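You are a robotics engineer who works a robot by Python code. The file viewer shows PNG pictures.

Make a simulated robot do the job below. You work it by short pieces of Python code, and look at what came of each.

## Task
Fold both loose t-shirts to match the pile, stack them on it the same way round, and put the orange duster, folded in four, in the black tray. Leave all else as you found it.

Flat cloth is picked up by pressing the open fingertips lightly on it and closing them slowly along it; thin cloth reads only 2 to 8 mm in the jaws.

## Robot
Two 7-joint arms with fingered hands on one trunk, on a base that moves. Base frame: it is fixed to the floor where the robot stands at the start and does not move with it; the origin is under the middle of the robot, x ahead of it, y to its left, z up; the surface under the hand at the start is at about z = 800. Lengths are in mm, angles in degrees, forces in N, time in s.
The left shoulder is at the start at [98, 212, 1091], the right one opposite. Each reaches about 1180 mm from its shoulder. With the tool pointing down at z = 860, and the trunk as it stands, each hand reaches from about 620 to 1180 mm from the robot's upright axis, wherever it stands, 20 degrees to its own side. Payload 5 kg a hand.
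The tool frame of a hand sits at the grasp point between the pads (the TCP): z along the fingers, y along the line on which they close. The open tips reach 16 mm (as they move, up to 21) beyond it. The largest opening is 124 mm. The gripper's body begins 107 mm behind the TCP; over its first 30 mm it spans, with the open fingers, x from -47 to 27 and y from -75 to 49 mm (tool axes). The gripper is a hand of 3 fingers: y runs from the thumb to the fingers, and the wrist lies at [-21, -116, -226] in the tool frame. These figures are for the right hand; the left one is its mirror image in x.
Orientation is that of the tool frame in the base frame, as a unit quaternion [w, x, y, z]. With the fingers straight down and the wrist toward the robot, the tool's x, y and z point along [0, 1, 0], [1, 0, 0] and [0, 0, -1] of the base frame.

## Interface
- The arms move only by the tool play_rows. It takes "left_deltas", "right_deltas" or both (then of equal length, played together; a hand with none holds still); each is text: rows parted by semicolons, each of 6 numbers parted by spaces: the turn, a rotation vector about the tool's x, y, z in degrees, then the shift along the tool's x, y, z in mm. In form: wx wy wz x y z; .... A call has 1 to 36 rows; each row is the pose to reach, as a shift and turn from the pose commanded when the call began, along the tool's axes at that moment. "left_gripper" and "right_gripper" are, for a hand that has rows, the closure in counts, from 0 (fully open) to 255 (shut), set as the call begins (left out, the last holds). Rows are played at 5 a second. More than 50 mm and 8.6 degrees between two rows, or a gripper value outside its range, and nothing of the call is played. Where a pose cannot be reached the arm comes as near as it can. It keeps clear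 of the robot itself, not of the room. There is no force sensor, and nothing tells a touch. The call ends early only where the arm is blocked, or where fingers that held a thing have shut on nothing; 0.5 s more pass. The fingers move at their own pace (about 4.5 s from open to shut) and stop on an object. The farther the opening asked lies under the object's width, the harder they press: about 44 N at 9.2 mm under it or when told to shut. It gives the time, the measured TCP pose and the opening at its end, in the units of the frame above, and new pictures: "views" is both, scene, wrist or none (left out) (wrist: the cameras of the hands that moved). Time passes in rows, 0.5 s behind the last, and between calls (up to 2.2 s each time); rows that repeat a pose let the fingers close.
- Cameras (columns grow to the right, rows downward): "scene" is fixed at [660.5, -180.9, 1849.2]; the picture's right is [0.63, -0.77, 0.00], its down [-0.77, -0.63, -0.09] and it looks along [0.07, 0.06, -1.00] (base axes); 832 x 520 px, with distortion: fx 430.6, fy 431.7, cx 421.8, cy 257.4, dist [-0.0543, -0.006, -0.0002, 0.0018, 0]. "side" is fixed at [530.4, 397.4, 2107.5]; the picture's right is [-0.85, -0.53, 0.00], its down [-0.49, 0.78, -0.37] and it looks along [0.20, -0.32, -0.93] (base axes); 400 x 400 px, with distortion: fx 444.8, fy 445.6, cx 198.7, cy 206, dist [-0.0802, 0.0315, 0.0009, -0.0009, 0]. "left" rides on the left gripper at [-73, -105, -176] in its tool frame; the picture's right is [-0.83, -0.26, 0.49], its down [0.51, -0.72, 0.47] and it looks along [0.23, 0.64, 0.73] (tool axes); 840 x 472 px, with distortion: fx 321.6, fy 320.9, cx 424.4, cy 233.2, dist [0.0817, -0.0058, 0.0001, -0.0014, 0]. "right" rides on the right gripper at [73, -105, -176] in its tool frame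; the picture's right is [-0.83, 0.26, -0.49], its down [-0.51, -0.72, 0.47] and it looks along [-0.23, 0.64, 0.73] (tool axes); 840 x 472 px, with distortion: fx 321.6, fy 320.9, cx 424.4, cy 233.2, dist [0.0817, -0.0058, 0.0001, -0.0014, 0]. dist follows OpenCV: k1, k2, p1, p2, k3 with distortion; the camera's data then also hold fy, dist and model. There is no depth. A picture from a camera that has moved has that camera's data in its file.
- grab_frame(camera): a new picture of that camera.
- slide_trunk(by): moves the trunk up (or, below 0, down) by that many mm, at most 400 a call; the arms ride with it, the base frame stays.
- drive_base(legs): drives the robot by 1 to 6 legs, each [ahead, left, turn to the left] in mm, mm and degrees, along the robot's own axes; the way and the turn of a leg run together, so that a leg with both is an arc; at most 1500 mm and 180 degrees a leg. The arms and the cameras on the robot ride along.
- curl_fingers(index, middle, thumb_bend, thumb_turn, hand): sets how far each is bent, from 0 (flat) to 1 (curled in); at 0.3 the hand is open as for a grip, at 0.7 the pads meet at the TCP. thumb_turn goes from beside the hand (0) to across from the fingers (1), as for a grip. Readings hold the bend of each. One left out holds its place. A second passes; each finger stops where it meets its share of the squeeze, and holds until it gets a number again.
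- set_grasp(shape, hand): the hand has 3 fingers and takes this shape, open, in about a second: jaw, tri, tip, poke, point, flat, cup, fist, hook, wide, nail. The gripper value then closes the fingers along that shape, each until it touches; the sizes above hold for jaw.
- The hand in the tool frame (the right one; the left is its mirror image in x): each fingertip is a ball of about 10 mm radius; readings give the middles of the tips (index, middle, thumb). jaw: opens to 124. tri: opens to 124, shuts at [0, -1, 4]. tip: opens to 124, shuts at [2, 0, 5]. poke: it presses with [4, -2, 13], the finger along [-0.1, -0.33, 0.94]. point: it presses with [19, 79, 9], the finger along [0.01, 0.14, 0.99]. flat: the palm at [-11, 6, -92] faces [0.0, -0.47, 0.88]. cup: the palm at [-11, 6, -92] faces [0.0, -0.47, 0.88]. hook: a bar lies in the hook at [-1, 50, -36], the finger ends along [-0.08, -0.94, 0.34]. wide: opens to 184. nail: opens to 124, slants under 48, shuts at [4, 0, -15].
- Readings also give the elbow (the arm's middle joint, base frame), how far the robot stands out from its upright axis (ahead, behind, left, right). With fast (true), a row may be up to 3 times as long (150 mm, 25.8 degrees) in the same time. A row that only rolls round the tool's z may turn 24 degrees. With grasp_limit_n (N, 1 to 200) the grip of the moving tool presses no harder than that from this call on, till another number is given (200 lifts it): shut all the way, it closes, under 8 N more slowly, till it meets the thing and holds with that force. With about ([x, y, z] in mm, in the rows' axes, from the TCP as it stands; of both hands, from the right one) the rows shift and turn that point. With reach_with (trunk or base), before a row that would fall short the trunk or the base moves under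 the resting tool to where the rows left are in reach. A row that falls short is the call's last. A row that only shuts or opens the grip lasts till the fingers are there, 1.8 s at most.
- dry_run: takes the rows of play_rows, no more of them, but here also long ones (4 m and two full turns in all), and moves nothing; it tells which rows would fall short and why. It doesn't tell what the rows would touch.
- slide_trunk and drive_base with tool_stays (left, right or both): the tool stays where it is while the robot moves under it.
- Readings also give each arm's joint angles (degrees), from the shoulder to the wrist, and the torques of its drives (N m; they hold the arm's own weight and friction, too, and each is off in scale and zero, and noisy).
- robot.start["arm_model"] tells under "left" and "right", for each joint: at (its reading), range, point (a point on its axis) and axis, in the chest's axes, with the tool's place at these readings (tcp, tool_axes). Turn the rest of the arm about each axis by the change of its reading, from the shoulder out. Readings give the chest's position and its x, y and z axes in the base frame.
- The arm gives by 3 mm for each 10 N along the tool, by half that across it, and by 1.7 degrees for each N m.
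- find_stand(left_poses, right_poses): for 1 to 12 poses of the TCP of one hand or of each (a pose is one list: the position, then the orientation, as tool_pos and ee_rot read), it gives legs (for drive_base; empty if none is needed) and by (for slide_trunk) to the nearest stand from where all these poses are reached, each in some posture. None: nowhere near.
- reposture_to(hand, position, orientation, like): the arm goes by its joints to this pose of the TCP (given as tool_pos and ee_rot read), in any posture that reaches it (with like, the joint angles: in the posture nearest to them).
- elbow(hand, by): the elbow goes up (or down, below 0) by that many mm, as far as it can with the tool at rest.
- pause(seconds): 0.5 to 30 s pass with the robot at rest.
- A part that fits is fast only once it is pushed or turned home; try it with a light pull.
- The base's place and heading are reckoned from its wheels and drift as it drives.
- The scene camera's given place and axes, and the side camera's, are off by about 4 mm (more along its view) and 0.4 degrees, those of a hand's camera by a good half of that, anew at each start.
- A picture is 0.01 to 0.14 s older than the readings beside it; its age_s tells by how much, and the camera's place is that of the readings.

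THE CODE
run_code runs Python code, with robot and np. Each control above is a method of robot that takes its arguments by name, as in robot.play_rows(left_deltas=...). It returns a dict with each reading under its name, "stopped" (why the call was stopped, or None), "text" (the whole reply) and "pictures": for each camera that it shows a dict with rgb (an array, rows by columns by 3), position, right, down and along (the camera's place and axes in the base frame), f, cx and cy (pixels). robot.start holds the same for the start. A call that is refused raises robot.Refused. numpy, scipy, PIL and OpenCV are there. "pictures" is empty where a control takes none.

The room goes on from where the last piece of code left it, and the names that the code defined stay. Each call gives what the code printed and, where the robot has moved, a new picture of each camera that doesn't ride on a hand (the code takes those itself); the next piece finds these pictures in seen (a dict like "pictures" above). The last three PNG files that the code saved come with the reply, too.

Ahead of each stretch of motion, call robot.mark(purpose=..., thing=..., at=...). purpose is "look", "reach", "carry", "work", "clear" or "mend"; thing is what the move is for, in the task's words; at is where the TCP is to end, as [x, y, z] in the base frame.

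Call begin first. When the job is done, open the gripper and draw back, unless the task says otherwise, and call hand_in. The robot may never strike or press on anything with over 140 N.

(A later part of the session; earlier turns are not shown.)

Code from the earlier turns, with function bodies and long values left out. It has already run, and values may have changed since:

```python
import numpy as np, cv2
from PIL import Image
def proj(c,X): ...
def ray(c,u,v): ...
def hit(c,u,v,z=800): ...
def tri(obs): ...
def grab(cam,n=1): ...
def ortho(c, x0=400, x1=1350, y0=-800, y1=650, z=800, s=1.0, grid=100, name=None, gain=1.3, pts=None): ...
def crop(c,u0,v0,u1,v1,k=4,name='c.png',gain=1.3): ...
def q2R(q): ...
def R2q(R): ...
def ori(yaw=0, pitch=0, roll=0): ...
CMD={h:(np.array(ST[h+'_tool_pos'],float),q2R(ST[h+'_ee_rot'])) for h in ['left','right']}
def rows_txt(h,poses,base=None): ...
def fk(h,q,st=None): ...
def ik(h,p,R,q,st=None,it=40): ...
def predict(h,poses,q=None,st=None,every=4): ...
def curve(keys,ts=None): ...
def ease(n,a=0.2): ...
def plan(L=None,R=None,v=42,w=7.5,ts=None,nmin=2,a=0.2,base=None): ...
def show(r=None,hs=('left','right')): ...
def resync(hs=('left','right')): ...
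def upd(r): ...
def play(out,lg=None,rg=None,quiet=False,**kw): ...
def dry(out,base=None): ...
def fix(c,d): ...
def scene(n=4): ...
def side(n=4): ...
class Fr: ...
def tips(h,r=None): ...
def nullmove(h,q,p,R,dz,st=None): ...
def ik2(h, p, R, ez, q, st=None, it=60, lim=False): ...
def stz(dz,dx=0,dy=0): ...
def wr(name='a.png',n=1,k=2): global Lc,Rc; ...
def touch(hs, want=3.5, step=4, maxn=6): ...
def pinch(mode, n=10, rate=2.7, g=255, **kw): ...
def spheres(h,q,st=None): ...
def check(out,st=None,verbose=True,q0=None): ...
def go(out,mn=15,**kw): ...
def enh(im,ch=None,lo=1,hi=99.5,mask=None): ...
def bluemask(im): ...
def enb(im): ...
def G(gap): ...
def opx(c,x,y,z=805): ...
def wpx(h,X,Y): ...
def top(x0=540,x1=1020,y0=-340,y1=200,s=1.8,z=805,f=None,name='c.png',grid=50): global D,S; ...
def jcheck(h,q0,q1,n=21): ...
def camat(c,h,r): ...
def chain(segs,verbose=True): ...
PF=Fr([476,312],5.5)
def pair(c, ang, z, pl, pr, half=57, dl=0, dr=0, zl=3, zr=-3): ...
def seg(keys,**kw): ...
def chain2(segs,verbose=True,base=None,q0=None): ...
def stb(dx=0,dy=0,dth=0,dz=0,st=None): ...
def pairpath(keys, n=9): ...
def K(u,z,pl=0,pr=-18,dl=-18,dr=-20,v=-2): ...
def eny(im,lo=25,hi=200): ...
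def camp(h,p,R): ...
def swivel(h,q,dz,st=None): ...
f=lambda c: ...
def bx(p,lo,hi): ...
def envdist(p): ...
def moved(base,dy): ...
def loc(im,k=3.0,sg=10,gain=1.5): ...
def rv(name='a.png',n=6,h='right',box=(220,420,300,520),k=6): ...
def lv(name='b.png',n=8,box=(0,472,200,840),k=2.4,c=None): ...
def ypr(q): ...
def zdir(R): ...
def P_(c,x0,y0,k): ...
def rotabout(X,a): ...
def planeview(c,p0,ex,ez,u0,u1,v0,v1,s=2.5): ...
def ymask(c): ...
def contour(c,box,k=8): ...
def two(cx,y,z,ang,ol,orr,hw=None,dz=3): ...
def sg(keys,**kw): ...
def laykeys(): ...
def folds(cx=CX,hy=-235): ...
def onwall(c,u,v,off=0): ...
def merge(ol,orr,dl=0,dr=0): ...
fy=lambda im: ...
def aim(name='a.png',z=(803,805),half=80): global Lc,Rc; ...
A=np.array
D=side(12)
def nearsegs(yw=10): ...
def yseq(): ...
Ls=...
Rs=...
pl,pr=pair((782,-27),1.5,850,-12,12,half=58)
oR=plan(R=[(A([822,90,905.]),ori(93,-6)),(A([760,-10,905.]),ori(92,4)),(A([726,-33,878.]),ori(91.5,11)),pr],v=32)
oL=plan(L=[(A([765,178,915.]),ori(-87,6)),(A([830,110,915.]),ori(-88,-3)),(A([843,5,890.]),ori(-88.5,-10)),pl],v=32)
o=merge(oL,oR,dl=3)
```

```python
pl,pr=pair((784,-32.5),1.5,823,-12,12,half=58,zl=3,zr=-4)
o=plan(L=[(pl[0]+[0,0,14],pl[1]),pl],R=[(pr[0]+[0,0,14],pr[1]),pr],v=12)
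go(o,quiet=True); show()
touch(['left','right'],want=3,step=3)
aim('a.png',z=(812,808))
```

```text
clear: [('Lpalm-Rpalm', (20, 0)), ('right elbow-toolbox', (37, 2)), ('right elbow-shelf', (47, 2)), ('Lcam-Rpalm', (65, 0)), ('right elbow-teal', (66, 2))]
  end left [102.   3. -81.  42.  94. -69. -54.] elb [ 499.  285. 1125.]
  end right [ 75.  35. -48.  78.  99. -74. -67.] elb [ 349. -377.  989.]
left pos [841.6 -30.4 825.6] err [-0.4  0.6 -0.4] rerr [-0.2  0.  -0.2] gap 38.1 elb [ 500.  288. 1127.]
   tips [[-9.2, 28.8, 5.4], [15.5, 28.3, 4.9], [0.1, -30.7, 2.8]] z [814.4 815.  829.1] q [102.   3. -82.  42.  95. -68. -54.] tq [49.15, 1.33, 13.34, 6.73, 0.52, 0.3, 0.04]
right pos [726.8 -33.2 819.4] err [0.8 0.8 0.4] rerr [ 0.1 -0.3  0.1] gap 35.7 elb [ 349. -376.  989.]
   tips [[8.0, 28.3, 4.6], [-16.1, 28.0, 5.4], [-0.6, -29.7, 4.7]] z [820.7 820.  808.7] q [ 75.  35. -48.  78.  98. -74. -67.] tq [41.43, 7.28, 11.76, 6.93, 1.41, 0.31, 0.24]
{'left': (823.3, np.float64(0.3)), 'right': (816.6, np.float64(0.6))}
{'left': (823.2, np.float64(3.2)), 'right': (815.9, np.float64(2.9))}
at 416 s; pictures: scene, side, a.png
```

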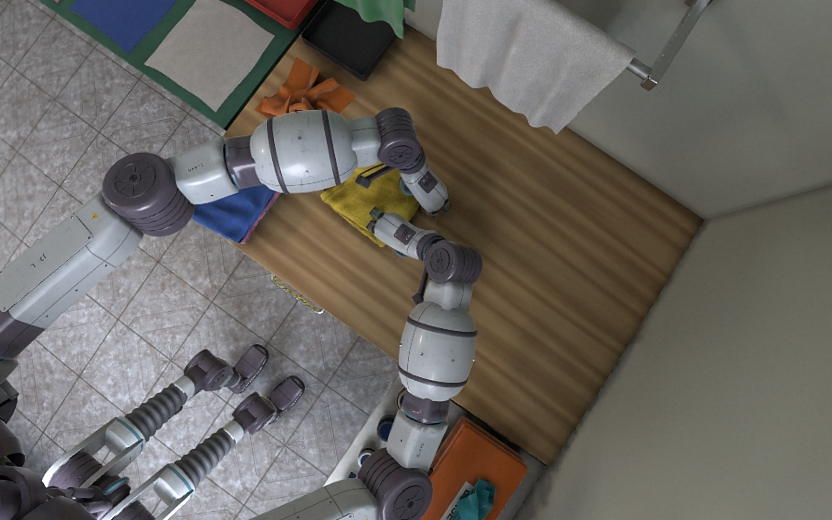

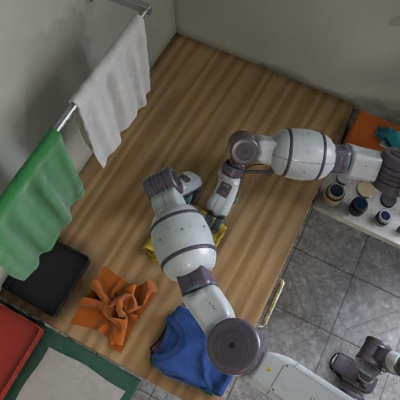

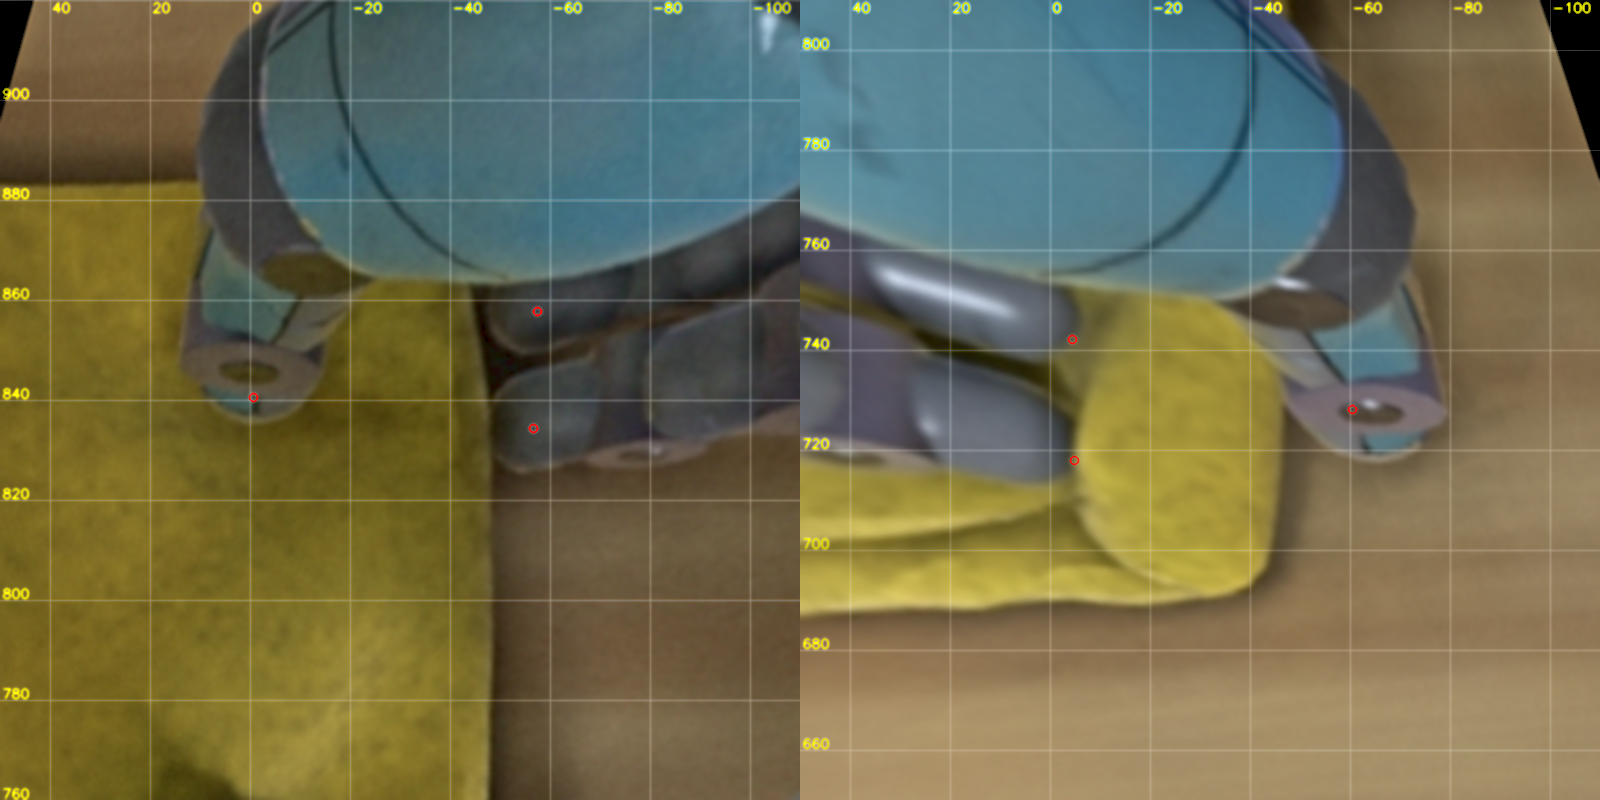

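```python
robot.mark(purpose='carry',thing='yellow t-shirt',at=[*PF(19,-5,0)[:2],897])
pinch({'left':-1,'right':1},n=11)
HALF=58
c0=(CMD['left'][0][:2]+CMD['right'][0][:2])/2; print(c0,CMD['left'][0],CMD['right'][0])
o=plan(**seg([pair(c0+[0,12],1.5,850,-11,11,half=58),pair(c0+[-1,40],1.5,885,-9,8,half=58)]),v=22)
go(o)
wr('a.png',4)
```

```text
t 419.1 rows 11
left pos [840.9 -12.9 822.1] err [-0.6  0.9  2.1] rerr [-0.1  0.  -0.3] gap 0.0 elb [ 499.  303. 1123.]
   tips [[-8.3, 4.7, 5.8], [15.3, 4.6, 4.2], [0.8, -17.5, 4.4]] z [815.4 817.1 821.4] q [102.   5. -82.  44.  95. -68. -54.] tq [48.15, 1.93, 12.34, 5.27, 0.09, 0.51, -0.06]
right pos [726.7 -15.8 816.3] err [1.1 1.7 3.3] rerr [-0.1 -0.4  0.1] gap 0.0 elb [ 353. -367.  985.]
   tips [[9.4, 5.6, 5.9], [-13.5, 3.7, 4.3], [1.0, -13.2, 4.2]] z [811.6 813.  809.4] q [ 75.  34. -48.  78.  97. -74. -66.] tq [36.91, 6.95, 9.53, 6.23, 1.0, -0.62, 0.2]
[783.55891842 -15.65577407] [841.52988134 -13.78763101 820.        ] [725.5879555  -17.52391714 813.        ]
clear: [('Lpalm-Rpalm', (20, 4)), ('right elbow-toolbox', (42, 0)), ('right elbow-shelf', (46, 0)), ('Lcam-Rpalm', (63, 4)), ('right elbow-teal', (71, 0))]
  end left [104.  12. -79.  53.  97. -71. -52.] elb [ 499.  363. 1147.]
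  end right [ 81.  32. -50.  83.  94. -76. -56.] elb [ 381. -356. 1013.]
t 421.1 rows 5
left pos [840.1  27.  888.5] err [-0.4  1.1  0.5] rerr [0.1 0.  0.1] gap 0.0 elb [ 500.  365. 1147.]
   tips [[-8.3, 4.7, 5.8], [16.2, 3.5, 4.1], [0.6, -16.6, 3.8]] z [882.  883.9 887.4] q [105.  12. -80.  53.  98. -71. -52.] tq [50.87, 3.35, 15.27, 6.49, 0.44, 0.49, 0.14]
right pos [725.2  23.7 882.7] err [0.6 0.9 0.7] rerr [-0.1 -0.3  0.1] gap 0.0 elb [ 382. -358. 1015.]
   tips [[8.8, 4.9, 6.0], [-16.4, 2.9, 5.0], [-0.8, -14.2, 3.7]] z [877.4 878.3 877. ] q [ 81.  32. -51.  84.  94. -75. -56.] tq [42.54, 4.35, 12.13, 7.53, 1.69, 0.14, 0.2]
at 424 s; pictures: scene, side, a.png
```

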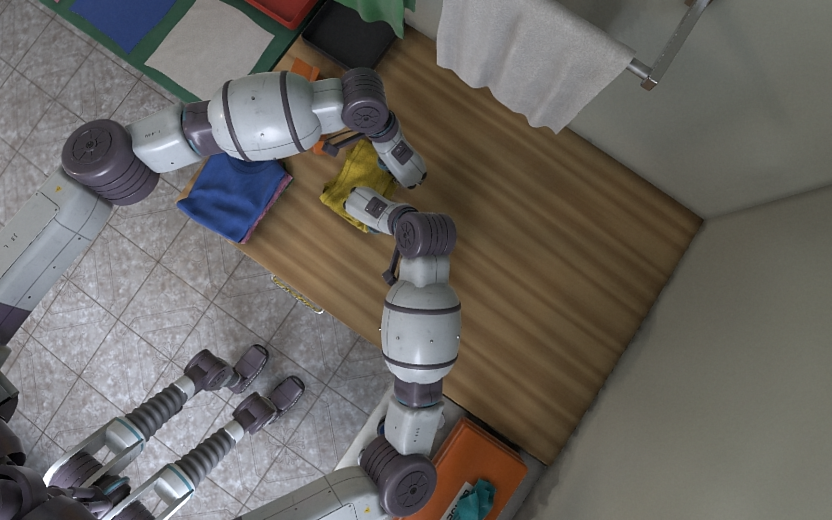

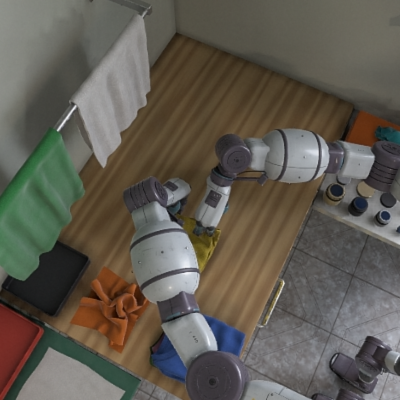

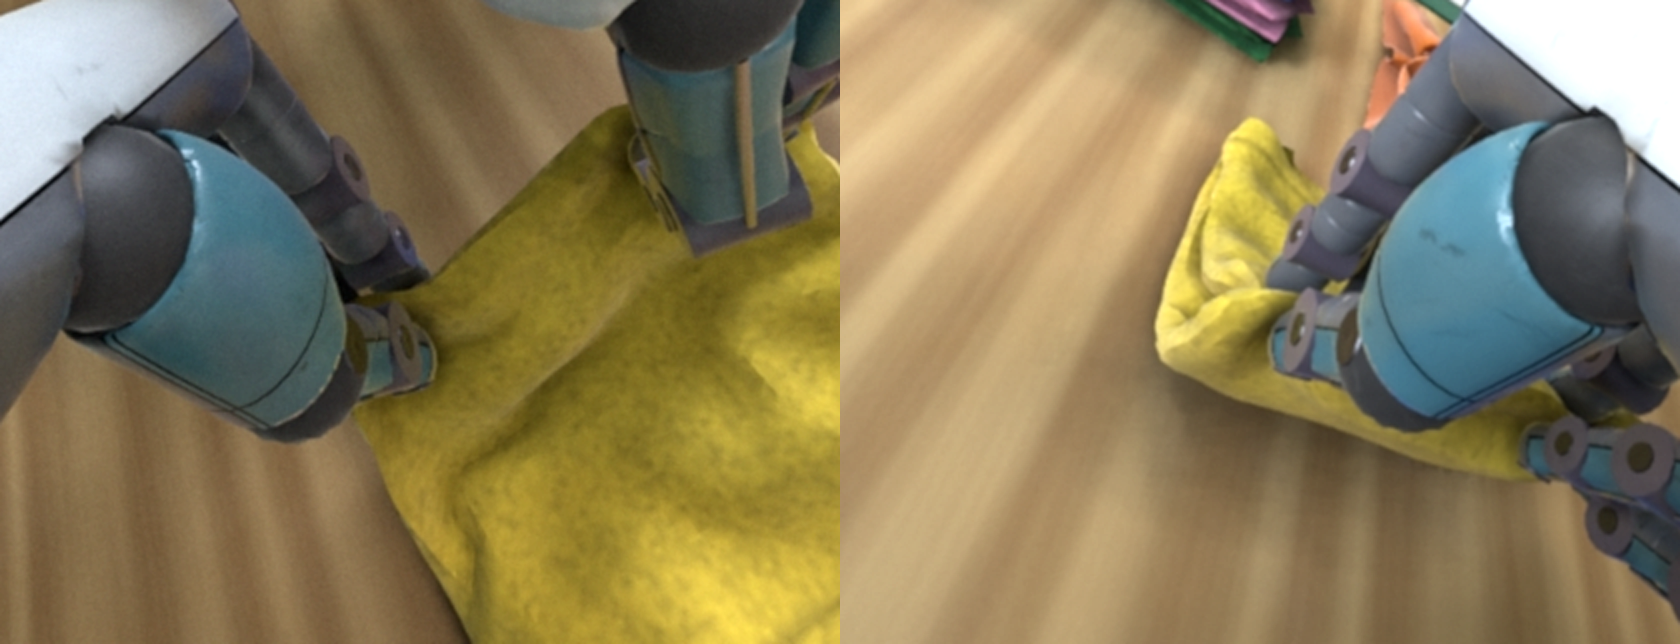

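```python
ks=[[c0[0]-1,c0[1]+40,1.5,885,-9,8,0,0],[781,95,1.5,965,-5,2,0,0],[778,160,12,1080,0,-5,-1,-2],K(262,1104,v=-55)[:2]+[60,1104,0,-14,-10,-12],K(255,1104)]
sgm=pairpath(ks,n=12); o=plan(**sgm,v=34,w=6); print(len(o['left'])); m=check(o)
```

```text
26
clear: [('Lpalm-Rpalm', (13, 25)), ('right jlim6', (20, 25)), ('Lcam-Rpalm', (54, 15)), ('right elbow-toolbox', (72, 0)), ('Lpalm-Rwrist', (72, 23))]
  end left [115.  64. -77. 107.  73. -70.  33.] elb [ 280.  713. 1244.]
  end right [ 116.   -6.  -71.   51.   97. -110. -105.] elb [ 504.  -44. 1250.]
at 424 s; pictures: none, as the robot has not moved
```

```python
go(o,mn=10)
top(420,860,150,500,s=2.4,name='t8.png',z=860); 
Lc=grab('left',3);Rc=grab('right',3); Image.fromarray(np.vstack([np.clip(Lc['rgb']*1.4,0,255).astype(np.uint8),np.clip(Rc['rgb']*1.4,0,255).astype(np.uint8)])).resize((1260,1416)).save('a.png')
```

```text
clear: [('Lpalm-Rpalm', (13, 25)), ('right jlim6', (20, 25)), ('Lcam-Rpalm', (54, 15)), ('right elbow-toolbox', (72, 0)), ('Lpalm-Rwrist', (72, 23))]
  end left [115.  64. -77. 107.  73. -70.  33.] elb [ 280.  713. 1244.]
  end right [ 116.   -6.  -71.   51.   97. -110. -105.] elb [ 504.  -44. 1250.]
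t 429.4 rows 26
left pos [ 724.6  390.7 1108. ] err [ 0.1 -1.5  1. ] rerr [-0.2 -0.1  0.2] gap 0.0 elb [ 280.  713. 1244.]
   tips [[-8.3, 4.7, 5.8], [12.9, 5.9, 5.4], [2.0, -15.2, 3.6]] z [1102.2 1102.6 1104.3] q [116.  64. -77. 107.  73. -70.  33.] tq [31.43, 7.76, 18.69, 1.13, -1.26, -0.22, -0.11]
right pos [ 735.   279.6 1101.5] err [-0.6  2.9  0.5] rerr [-0.4 -0.1 -0.4] gap 0.0 elb [ 502.  -49. 1299.]
   tips [[8.8, 4.9, 6.0], [-16.4, 3.9, 5.5], [-0.2, -11.7, 3.1]] z [1094.3 1095.1 1102.1] q [ 124.   -5.  -86.   50.  112. -103. -108.] tq [51.51, 5.58, 9.68, -5.07, -0.36, -1.47, 0.32]
at 431 s; pictures: scene, side, t8.png, a.png
```

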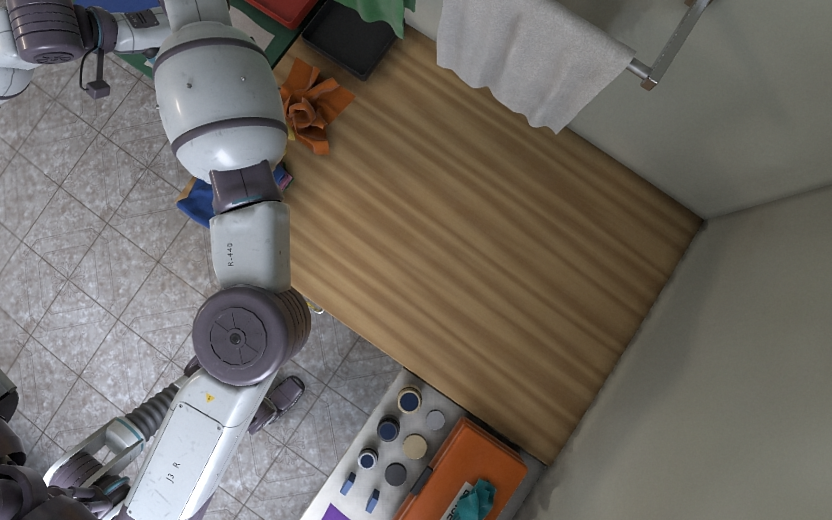

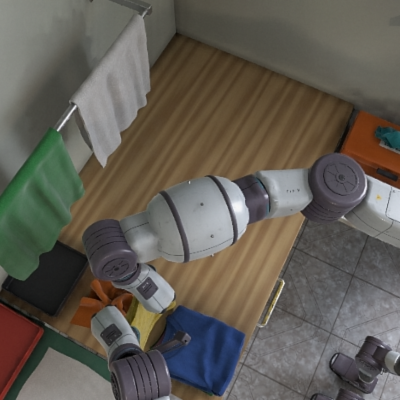

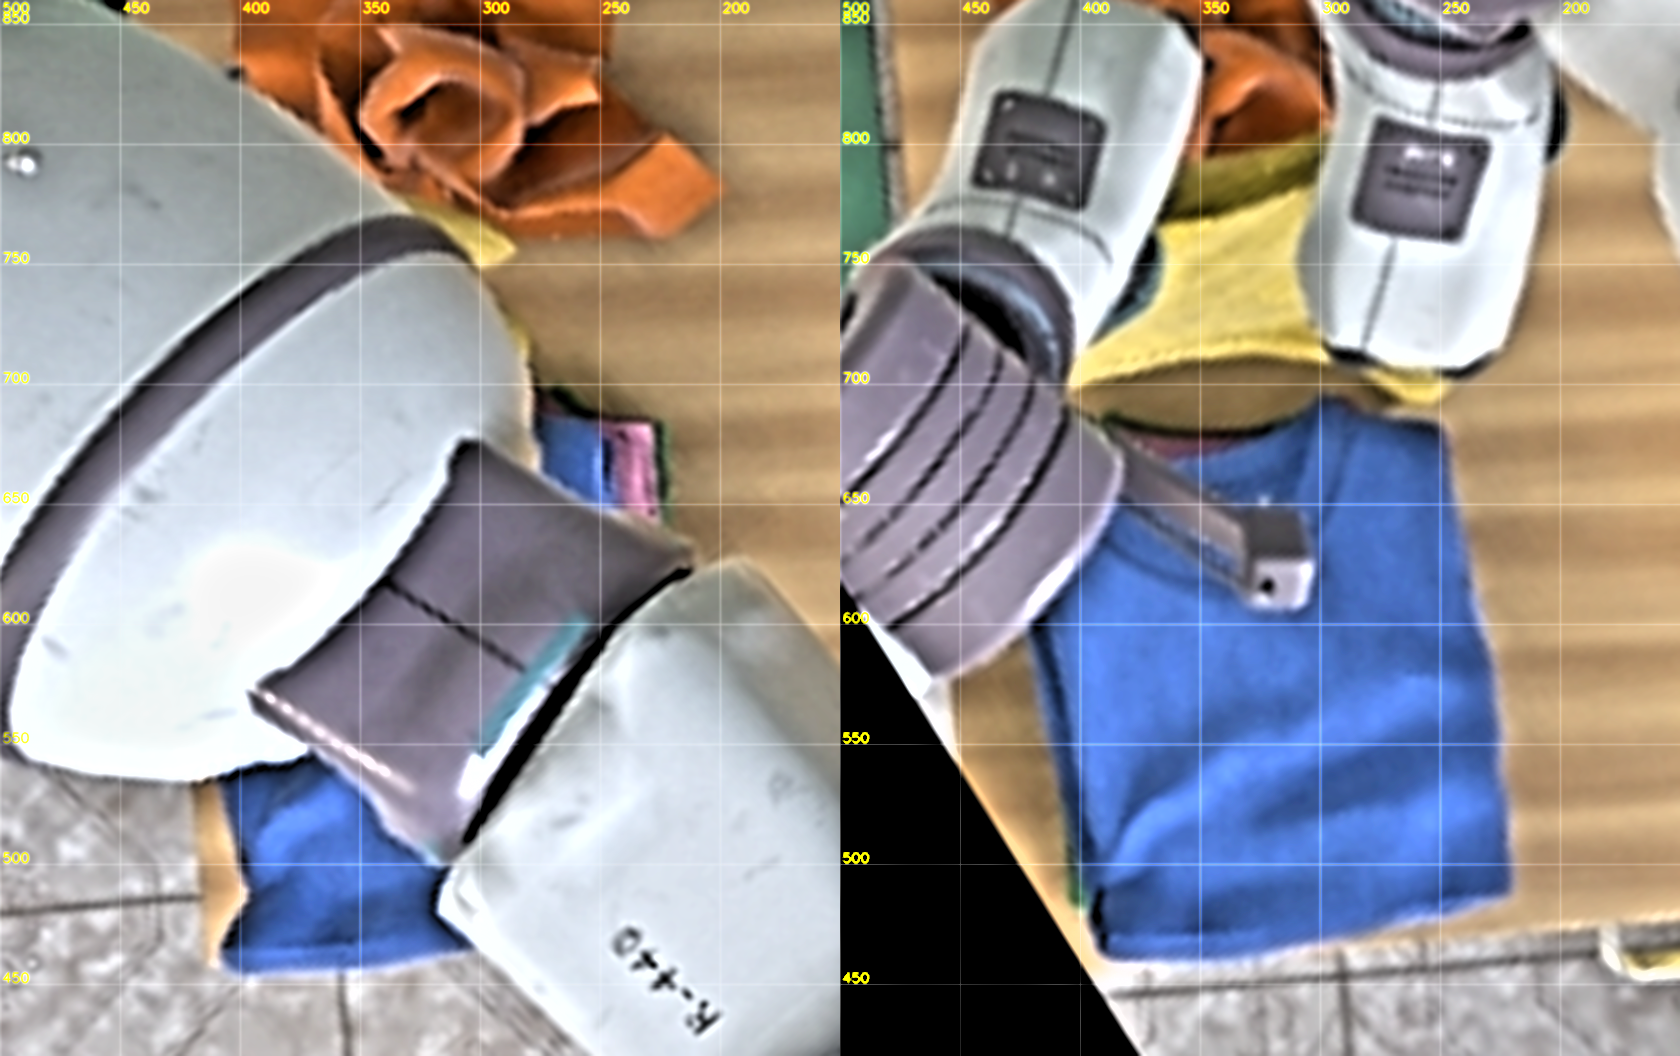

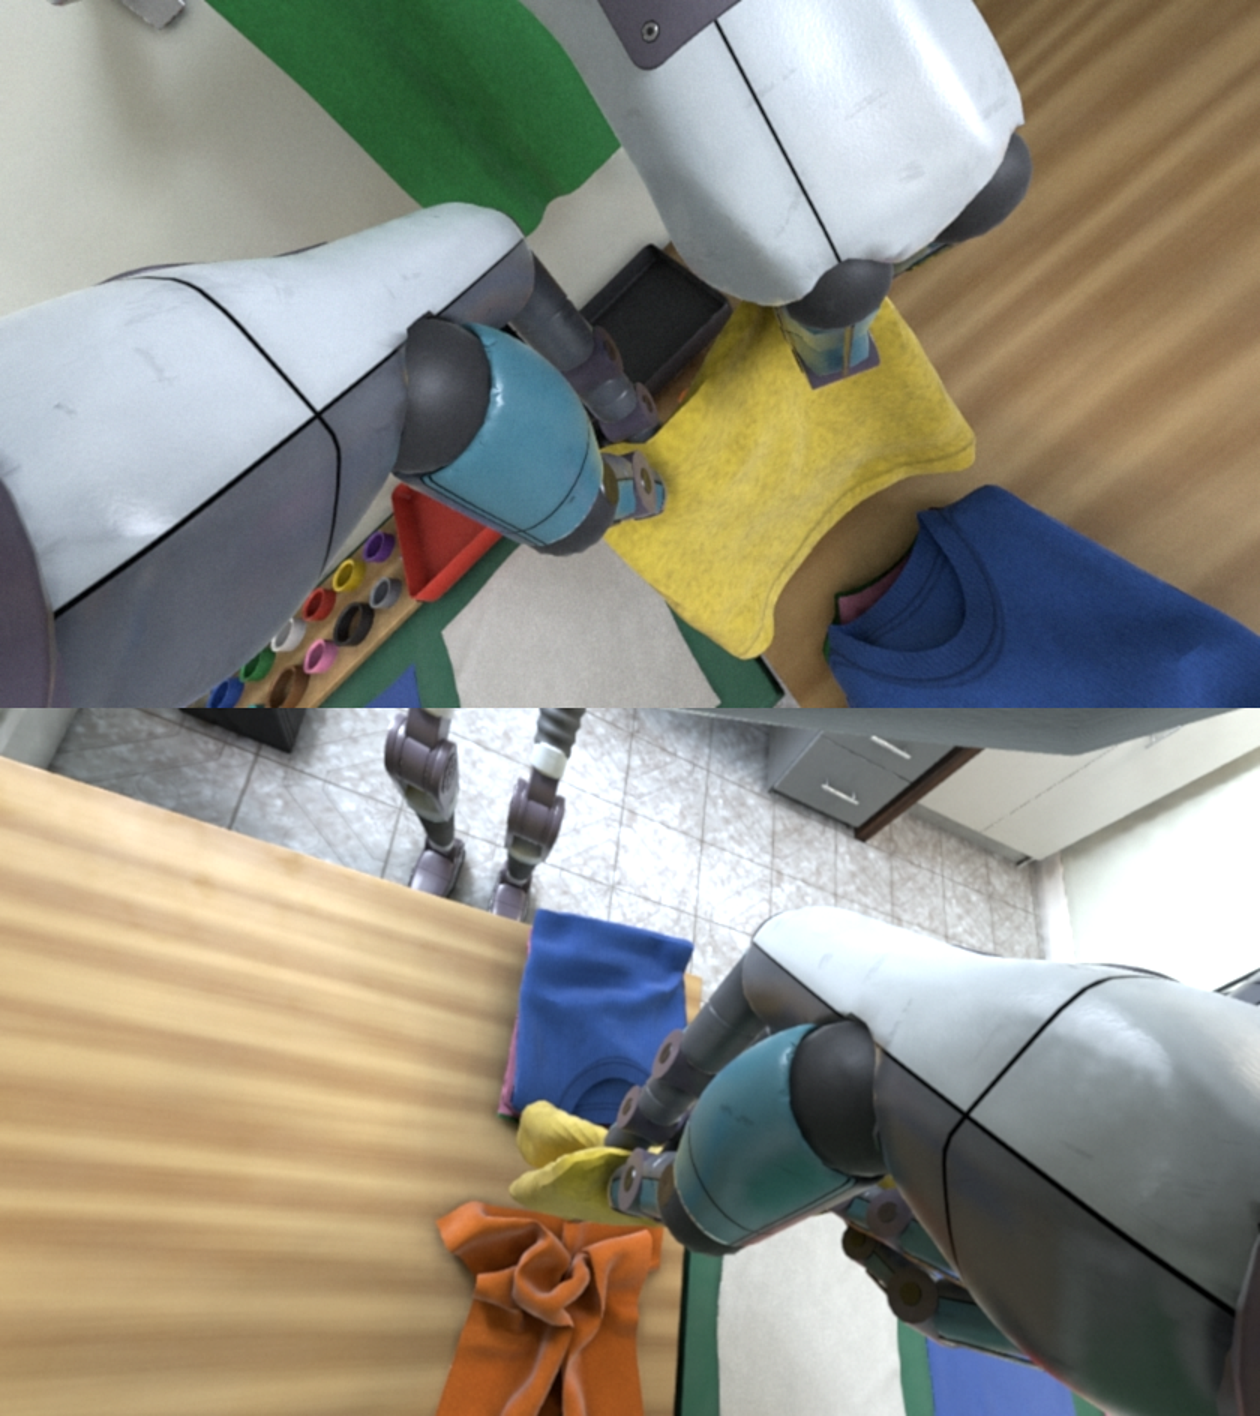

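```python
def PD(x,y,z): 
    uv=proj(D,A([[x,y,z]],float)); return np.ravel(uv)[:2]
try:
    print('hem R corner',tri([(Lc,648,305),(Rc,360,266)]))
    print('hem L corner',tri([(Lc,500,437),(D,*PD(697,402,860))]))
    print('blue neck R',tri([(Lc,613,342),(D,*PD(694,297,860))]))
    print('blue shoulder R',tri([(Lc,662,324),(D,*PD(683,249,860))]))
    print('blue near R',tri([(Rc,359,135),(D,*PD(489,221,860))]))
    print('blue near L',tri([(Rc,461,156),(D,*PD(461,390,860))]))
except Exception as e: print(repr(e))
```

```text
hem R corner (array([687.21107141, 258.93240267, 925.07028398]), [np.float64(3.6031991941069634), np.float64(3.6031991941071304)])
hem L corner (array([ 658.6971729 ,  403.13732175, 1059.5574263 ]), [np.float64(10.88116214368923), np.float64(10.88116214368917)])
blue neck R (array([697.02280513, 293.66494319, 832.9122531 ]), [np.float64(1.273556860968015), np.float64(1.273556860967907)])
blue shoulder R (array([680.5915723 , 248.03680666, 860.13005839]), [np.float64(2.499313972158679), np.float64(2.4993139721587165)])
blue near R (array([489.12561078, 221.92627915, 867.53590843]), [np.float64(0.13045010377593144), np.float64(0.13045010377587016)])
blue near L (array([460.56377533, 388.25037853, 876.54731822]), [np.float64(2.1836180701076575), np.float64(2.183618070107566)])
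at 431 s; pictures: none, as the robot has not moved
```

```python
sgm=pairpath([K(255,1104),K(226,1058,v=-1),K(186,1046,v=-1),K(120,1018,v=-2)],n=8); o=plan(**sgm,v=18,w=6)
go(o,mn=10)
top(420,860,150,500,s=2.4,name='t9.png',z=860); 
Lc=grab('left',3);Rc=grab('right',3); Image.fromarray(np.vstack([np.clip(Lc['rgb']*1.4,0,255).astype(np.uint8),np.clip(Rc['rgb']*1.4,0,255).astype(np.uint8)])).resize((1260,1416)).save('a.png')
```

```text
clear: [('Lpalm-Rpalm', (13, 0)), ('right jlim6', (52, 0)), ('left jlim4', (61, 11)), ('Lcam-Rpalm', (62, 11)), ('Lpalm-Rwrist', (72, 0))]
  end left [109.  76. -80. 129.  64. -65.  46.] elb [ 187.  756. 1226.]
  end right [117.   7. -87.  84. 109. -92. -88.] elb [ 511. -147. 1245.]
t 433.8 rows 12
left pos [ 590.4  378.6 1021.7] err [ 0.3 -0.6  0.7] rerr [-0.2  0.   0. ] gap 0.0 elb [ 187.  755. 1226.]
   tips [[-8.3, 4.7, 5.8], [12.9, 5.9, 5.4], [2.0, -15.2, 3.6]] z [1015.9 1016.3 1018.1] q [108.  76. -80. 129.  64. -65.  46.] tq [22.43, 10.87, 16.68, 2.13, -1.35, -0.5, -0.12]
right pos [ 601.5  266.6 1015.9] err [0.3 2.8 0.9] rerr [-0.2 -0.1 -0.4] gap 0.0 elb [ 510. -144. 1249.]
   tips [[8.8, 4.9, 6.0], [-16.4, 3.9, 5.5], [0.0, -12.1, 4.5]] z [1008.7 1009.5 1015.3] q [118.   6. -88.  84. 110. -92. -88.] tq [46.14, 2.0, 13.87, -4.44, 0.02, -1.86, 0.28]
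at 440 s; pictures: scene, side, t9.png, a.png
```

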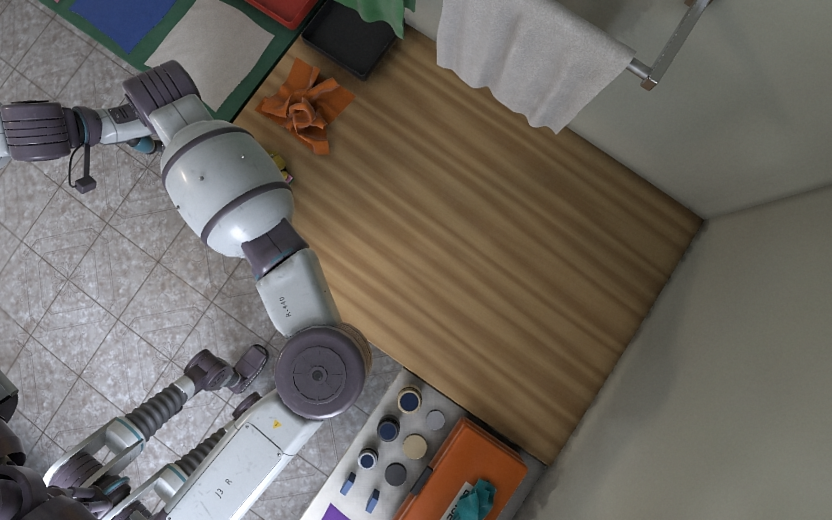

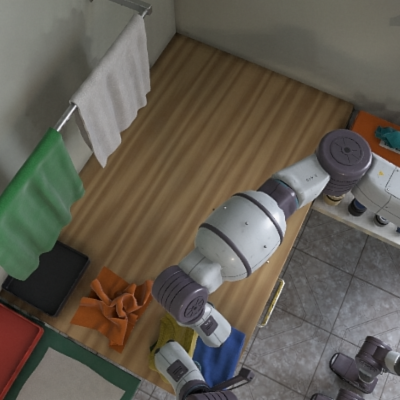

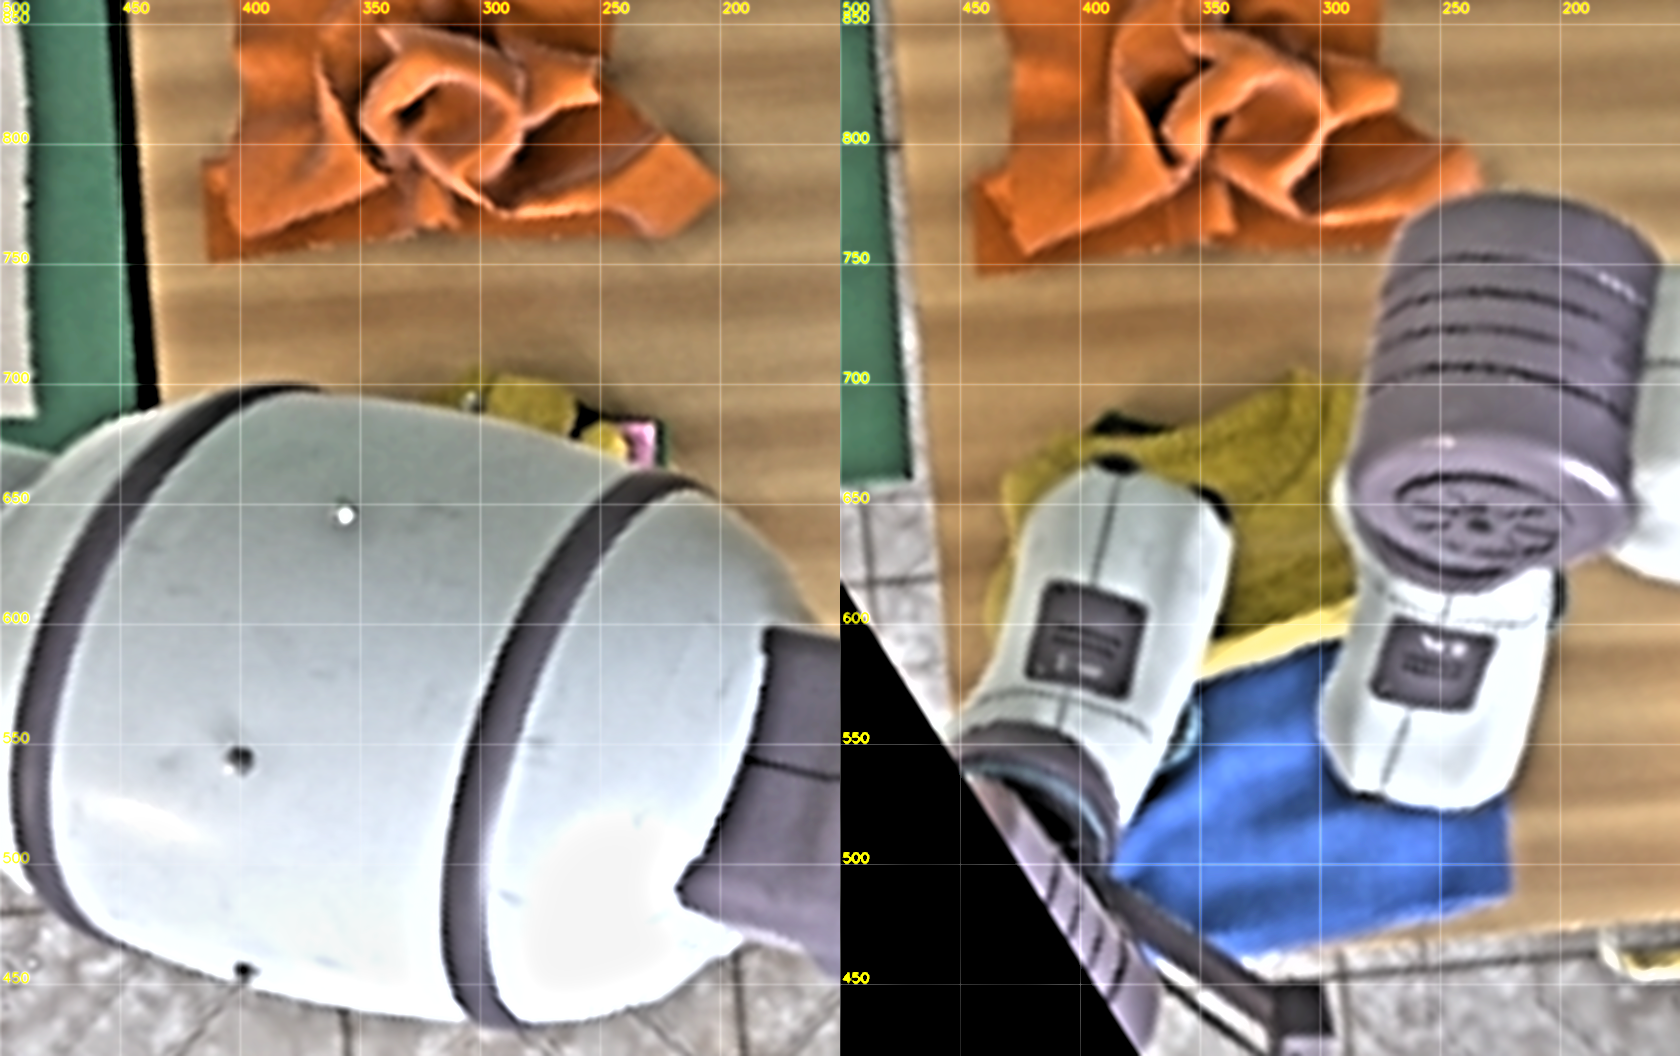

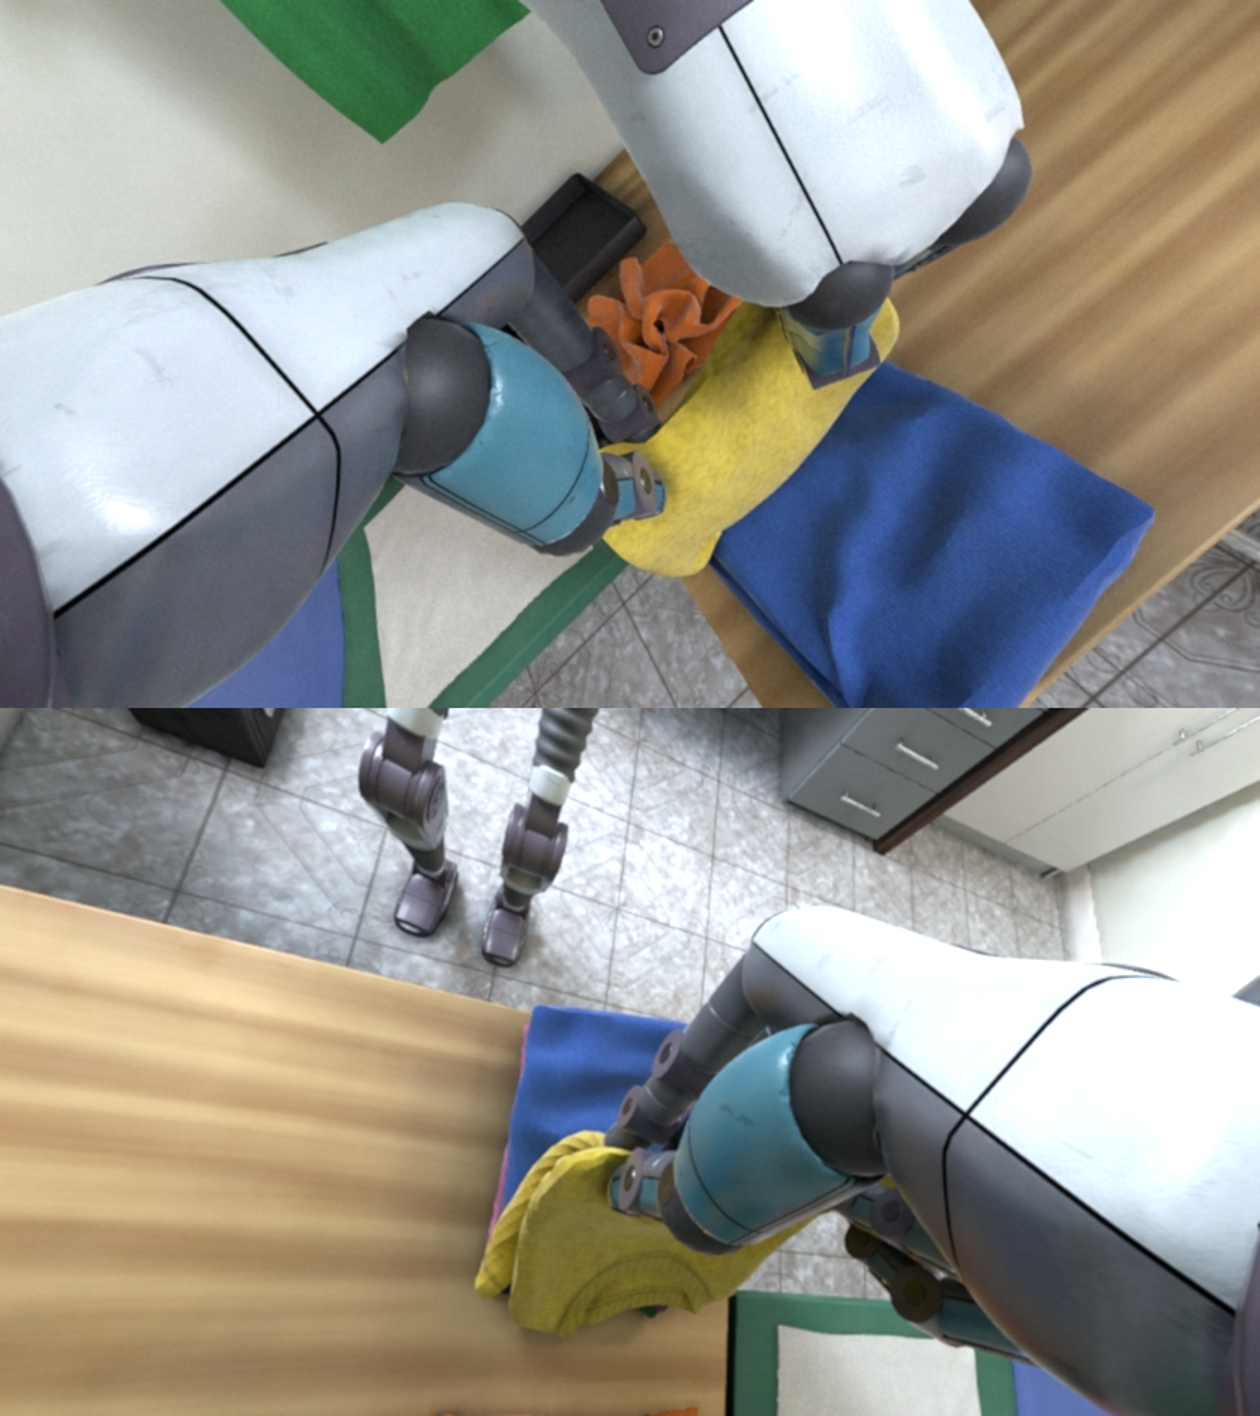

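```python
sgm=pairpath([K(120,1018,v=-2),K(58,968,v=-5),K(28,921,v=-6),K(22,903,v=-6)],n=8); o=plan(**sgm,v=18,w=6)
go(o,mn=10)
top(420,860,150,500,s=2.4,name='t10.png',z=880); 
Lc=grab('left',3);Rc=grab('right',3); Image.fromarray(np.vstack([np.clip(Lc['rgb']*1.4,0,255).astype(np.uint8),np.clip(Rc['rgb']*1.4,0,255).astype(np.uint8)])).resize((1260,1416)).save('a.png')
```

```text
clear: [('Lpalm-Rpalm', (13, 0)), ('left jlim4', (16, 10)), ('Lcam-Rpalm', (62, 10)), ('Lpalm-Rwrist', (72, 0)), ('right jlim6', (95, 0))]
  end left [ 97.  82. -87. 140.  44. -58.  58.] elb [ 134.  769. 1209.]
  end right [111.  10. -94.  99. 102. -82. -79.] elb [ 504. -178. 1187.]
t 442.8 rows 11
left pos [493.6 365.3 907.3] err [ 0.7 -0.6  1.3] rerr [-0.2  0.   0. ] gap 0.0 elb [ 133.  769. 1207.]
   tips [[-8.3, 4.7, 5.8], [12.9, 5.9, 5.4], [2.0, -15.2, 3.6]] z [901.5 901.9 903.7] q [ 95.  82. -85. 140.  44. -58.  58.] tq [15.63, 14.99, 13.42, 5.43, -1.09, -0.65, -0.16]
right pos [504.5 253.2 901.3] err [0.5 2.8 1.3] rerr [-0.2 -0.1 -0.3] gap 0.0 elb [ 505. -175. 1190.]
   tips [[8.8, 4.9, 6.0], [-16.4, 3.9, 5.5], [0.0, -12.1, 4.5]] z [894.1 894.9 900.7] q [111.  10. -94.  99. 102. -82. -79.] tq [42.6, 1.24, 14.03, -2.44, 0.26, -1.72, 0.16]
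at 448 s; pictures: scene, side, t10.png, a.png
```

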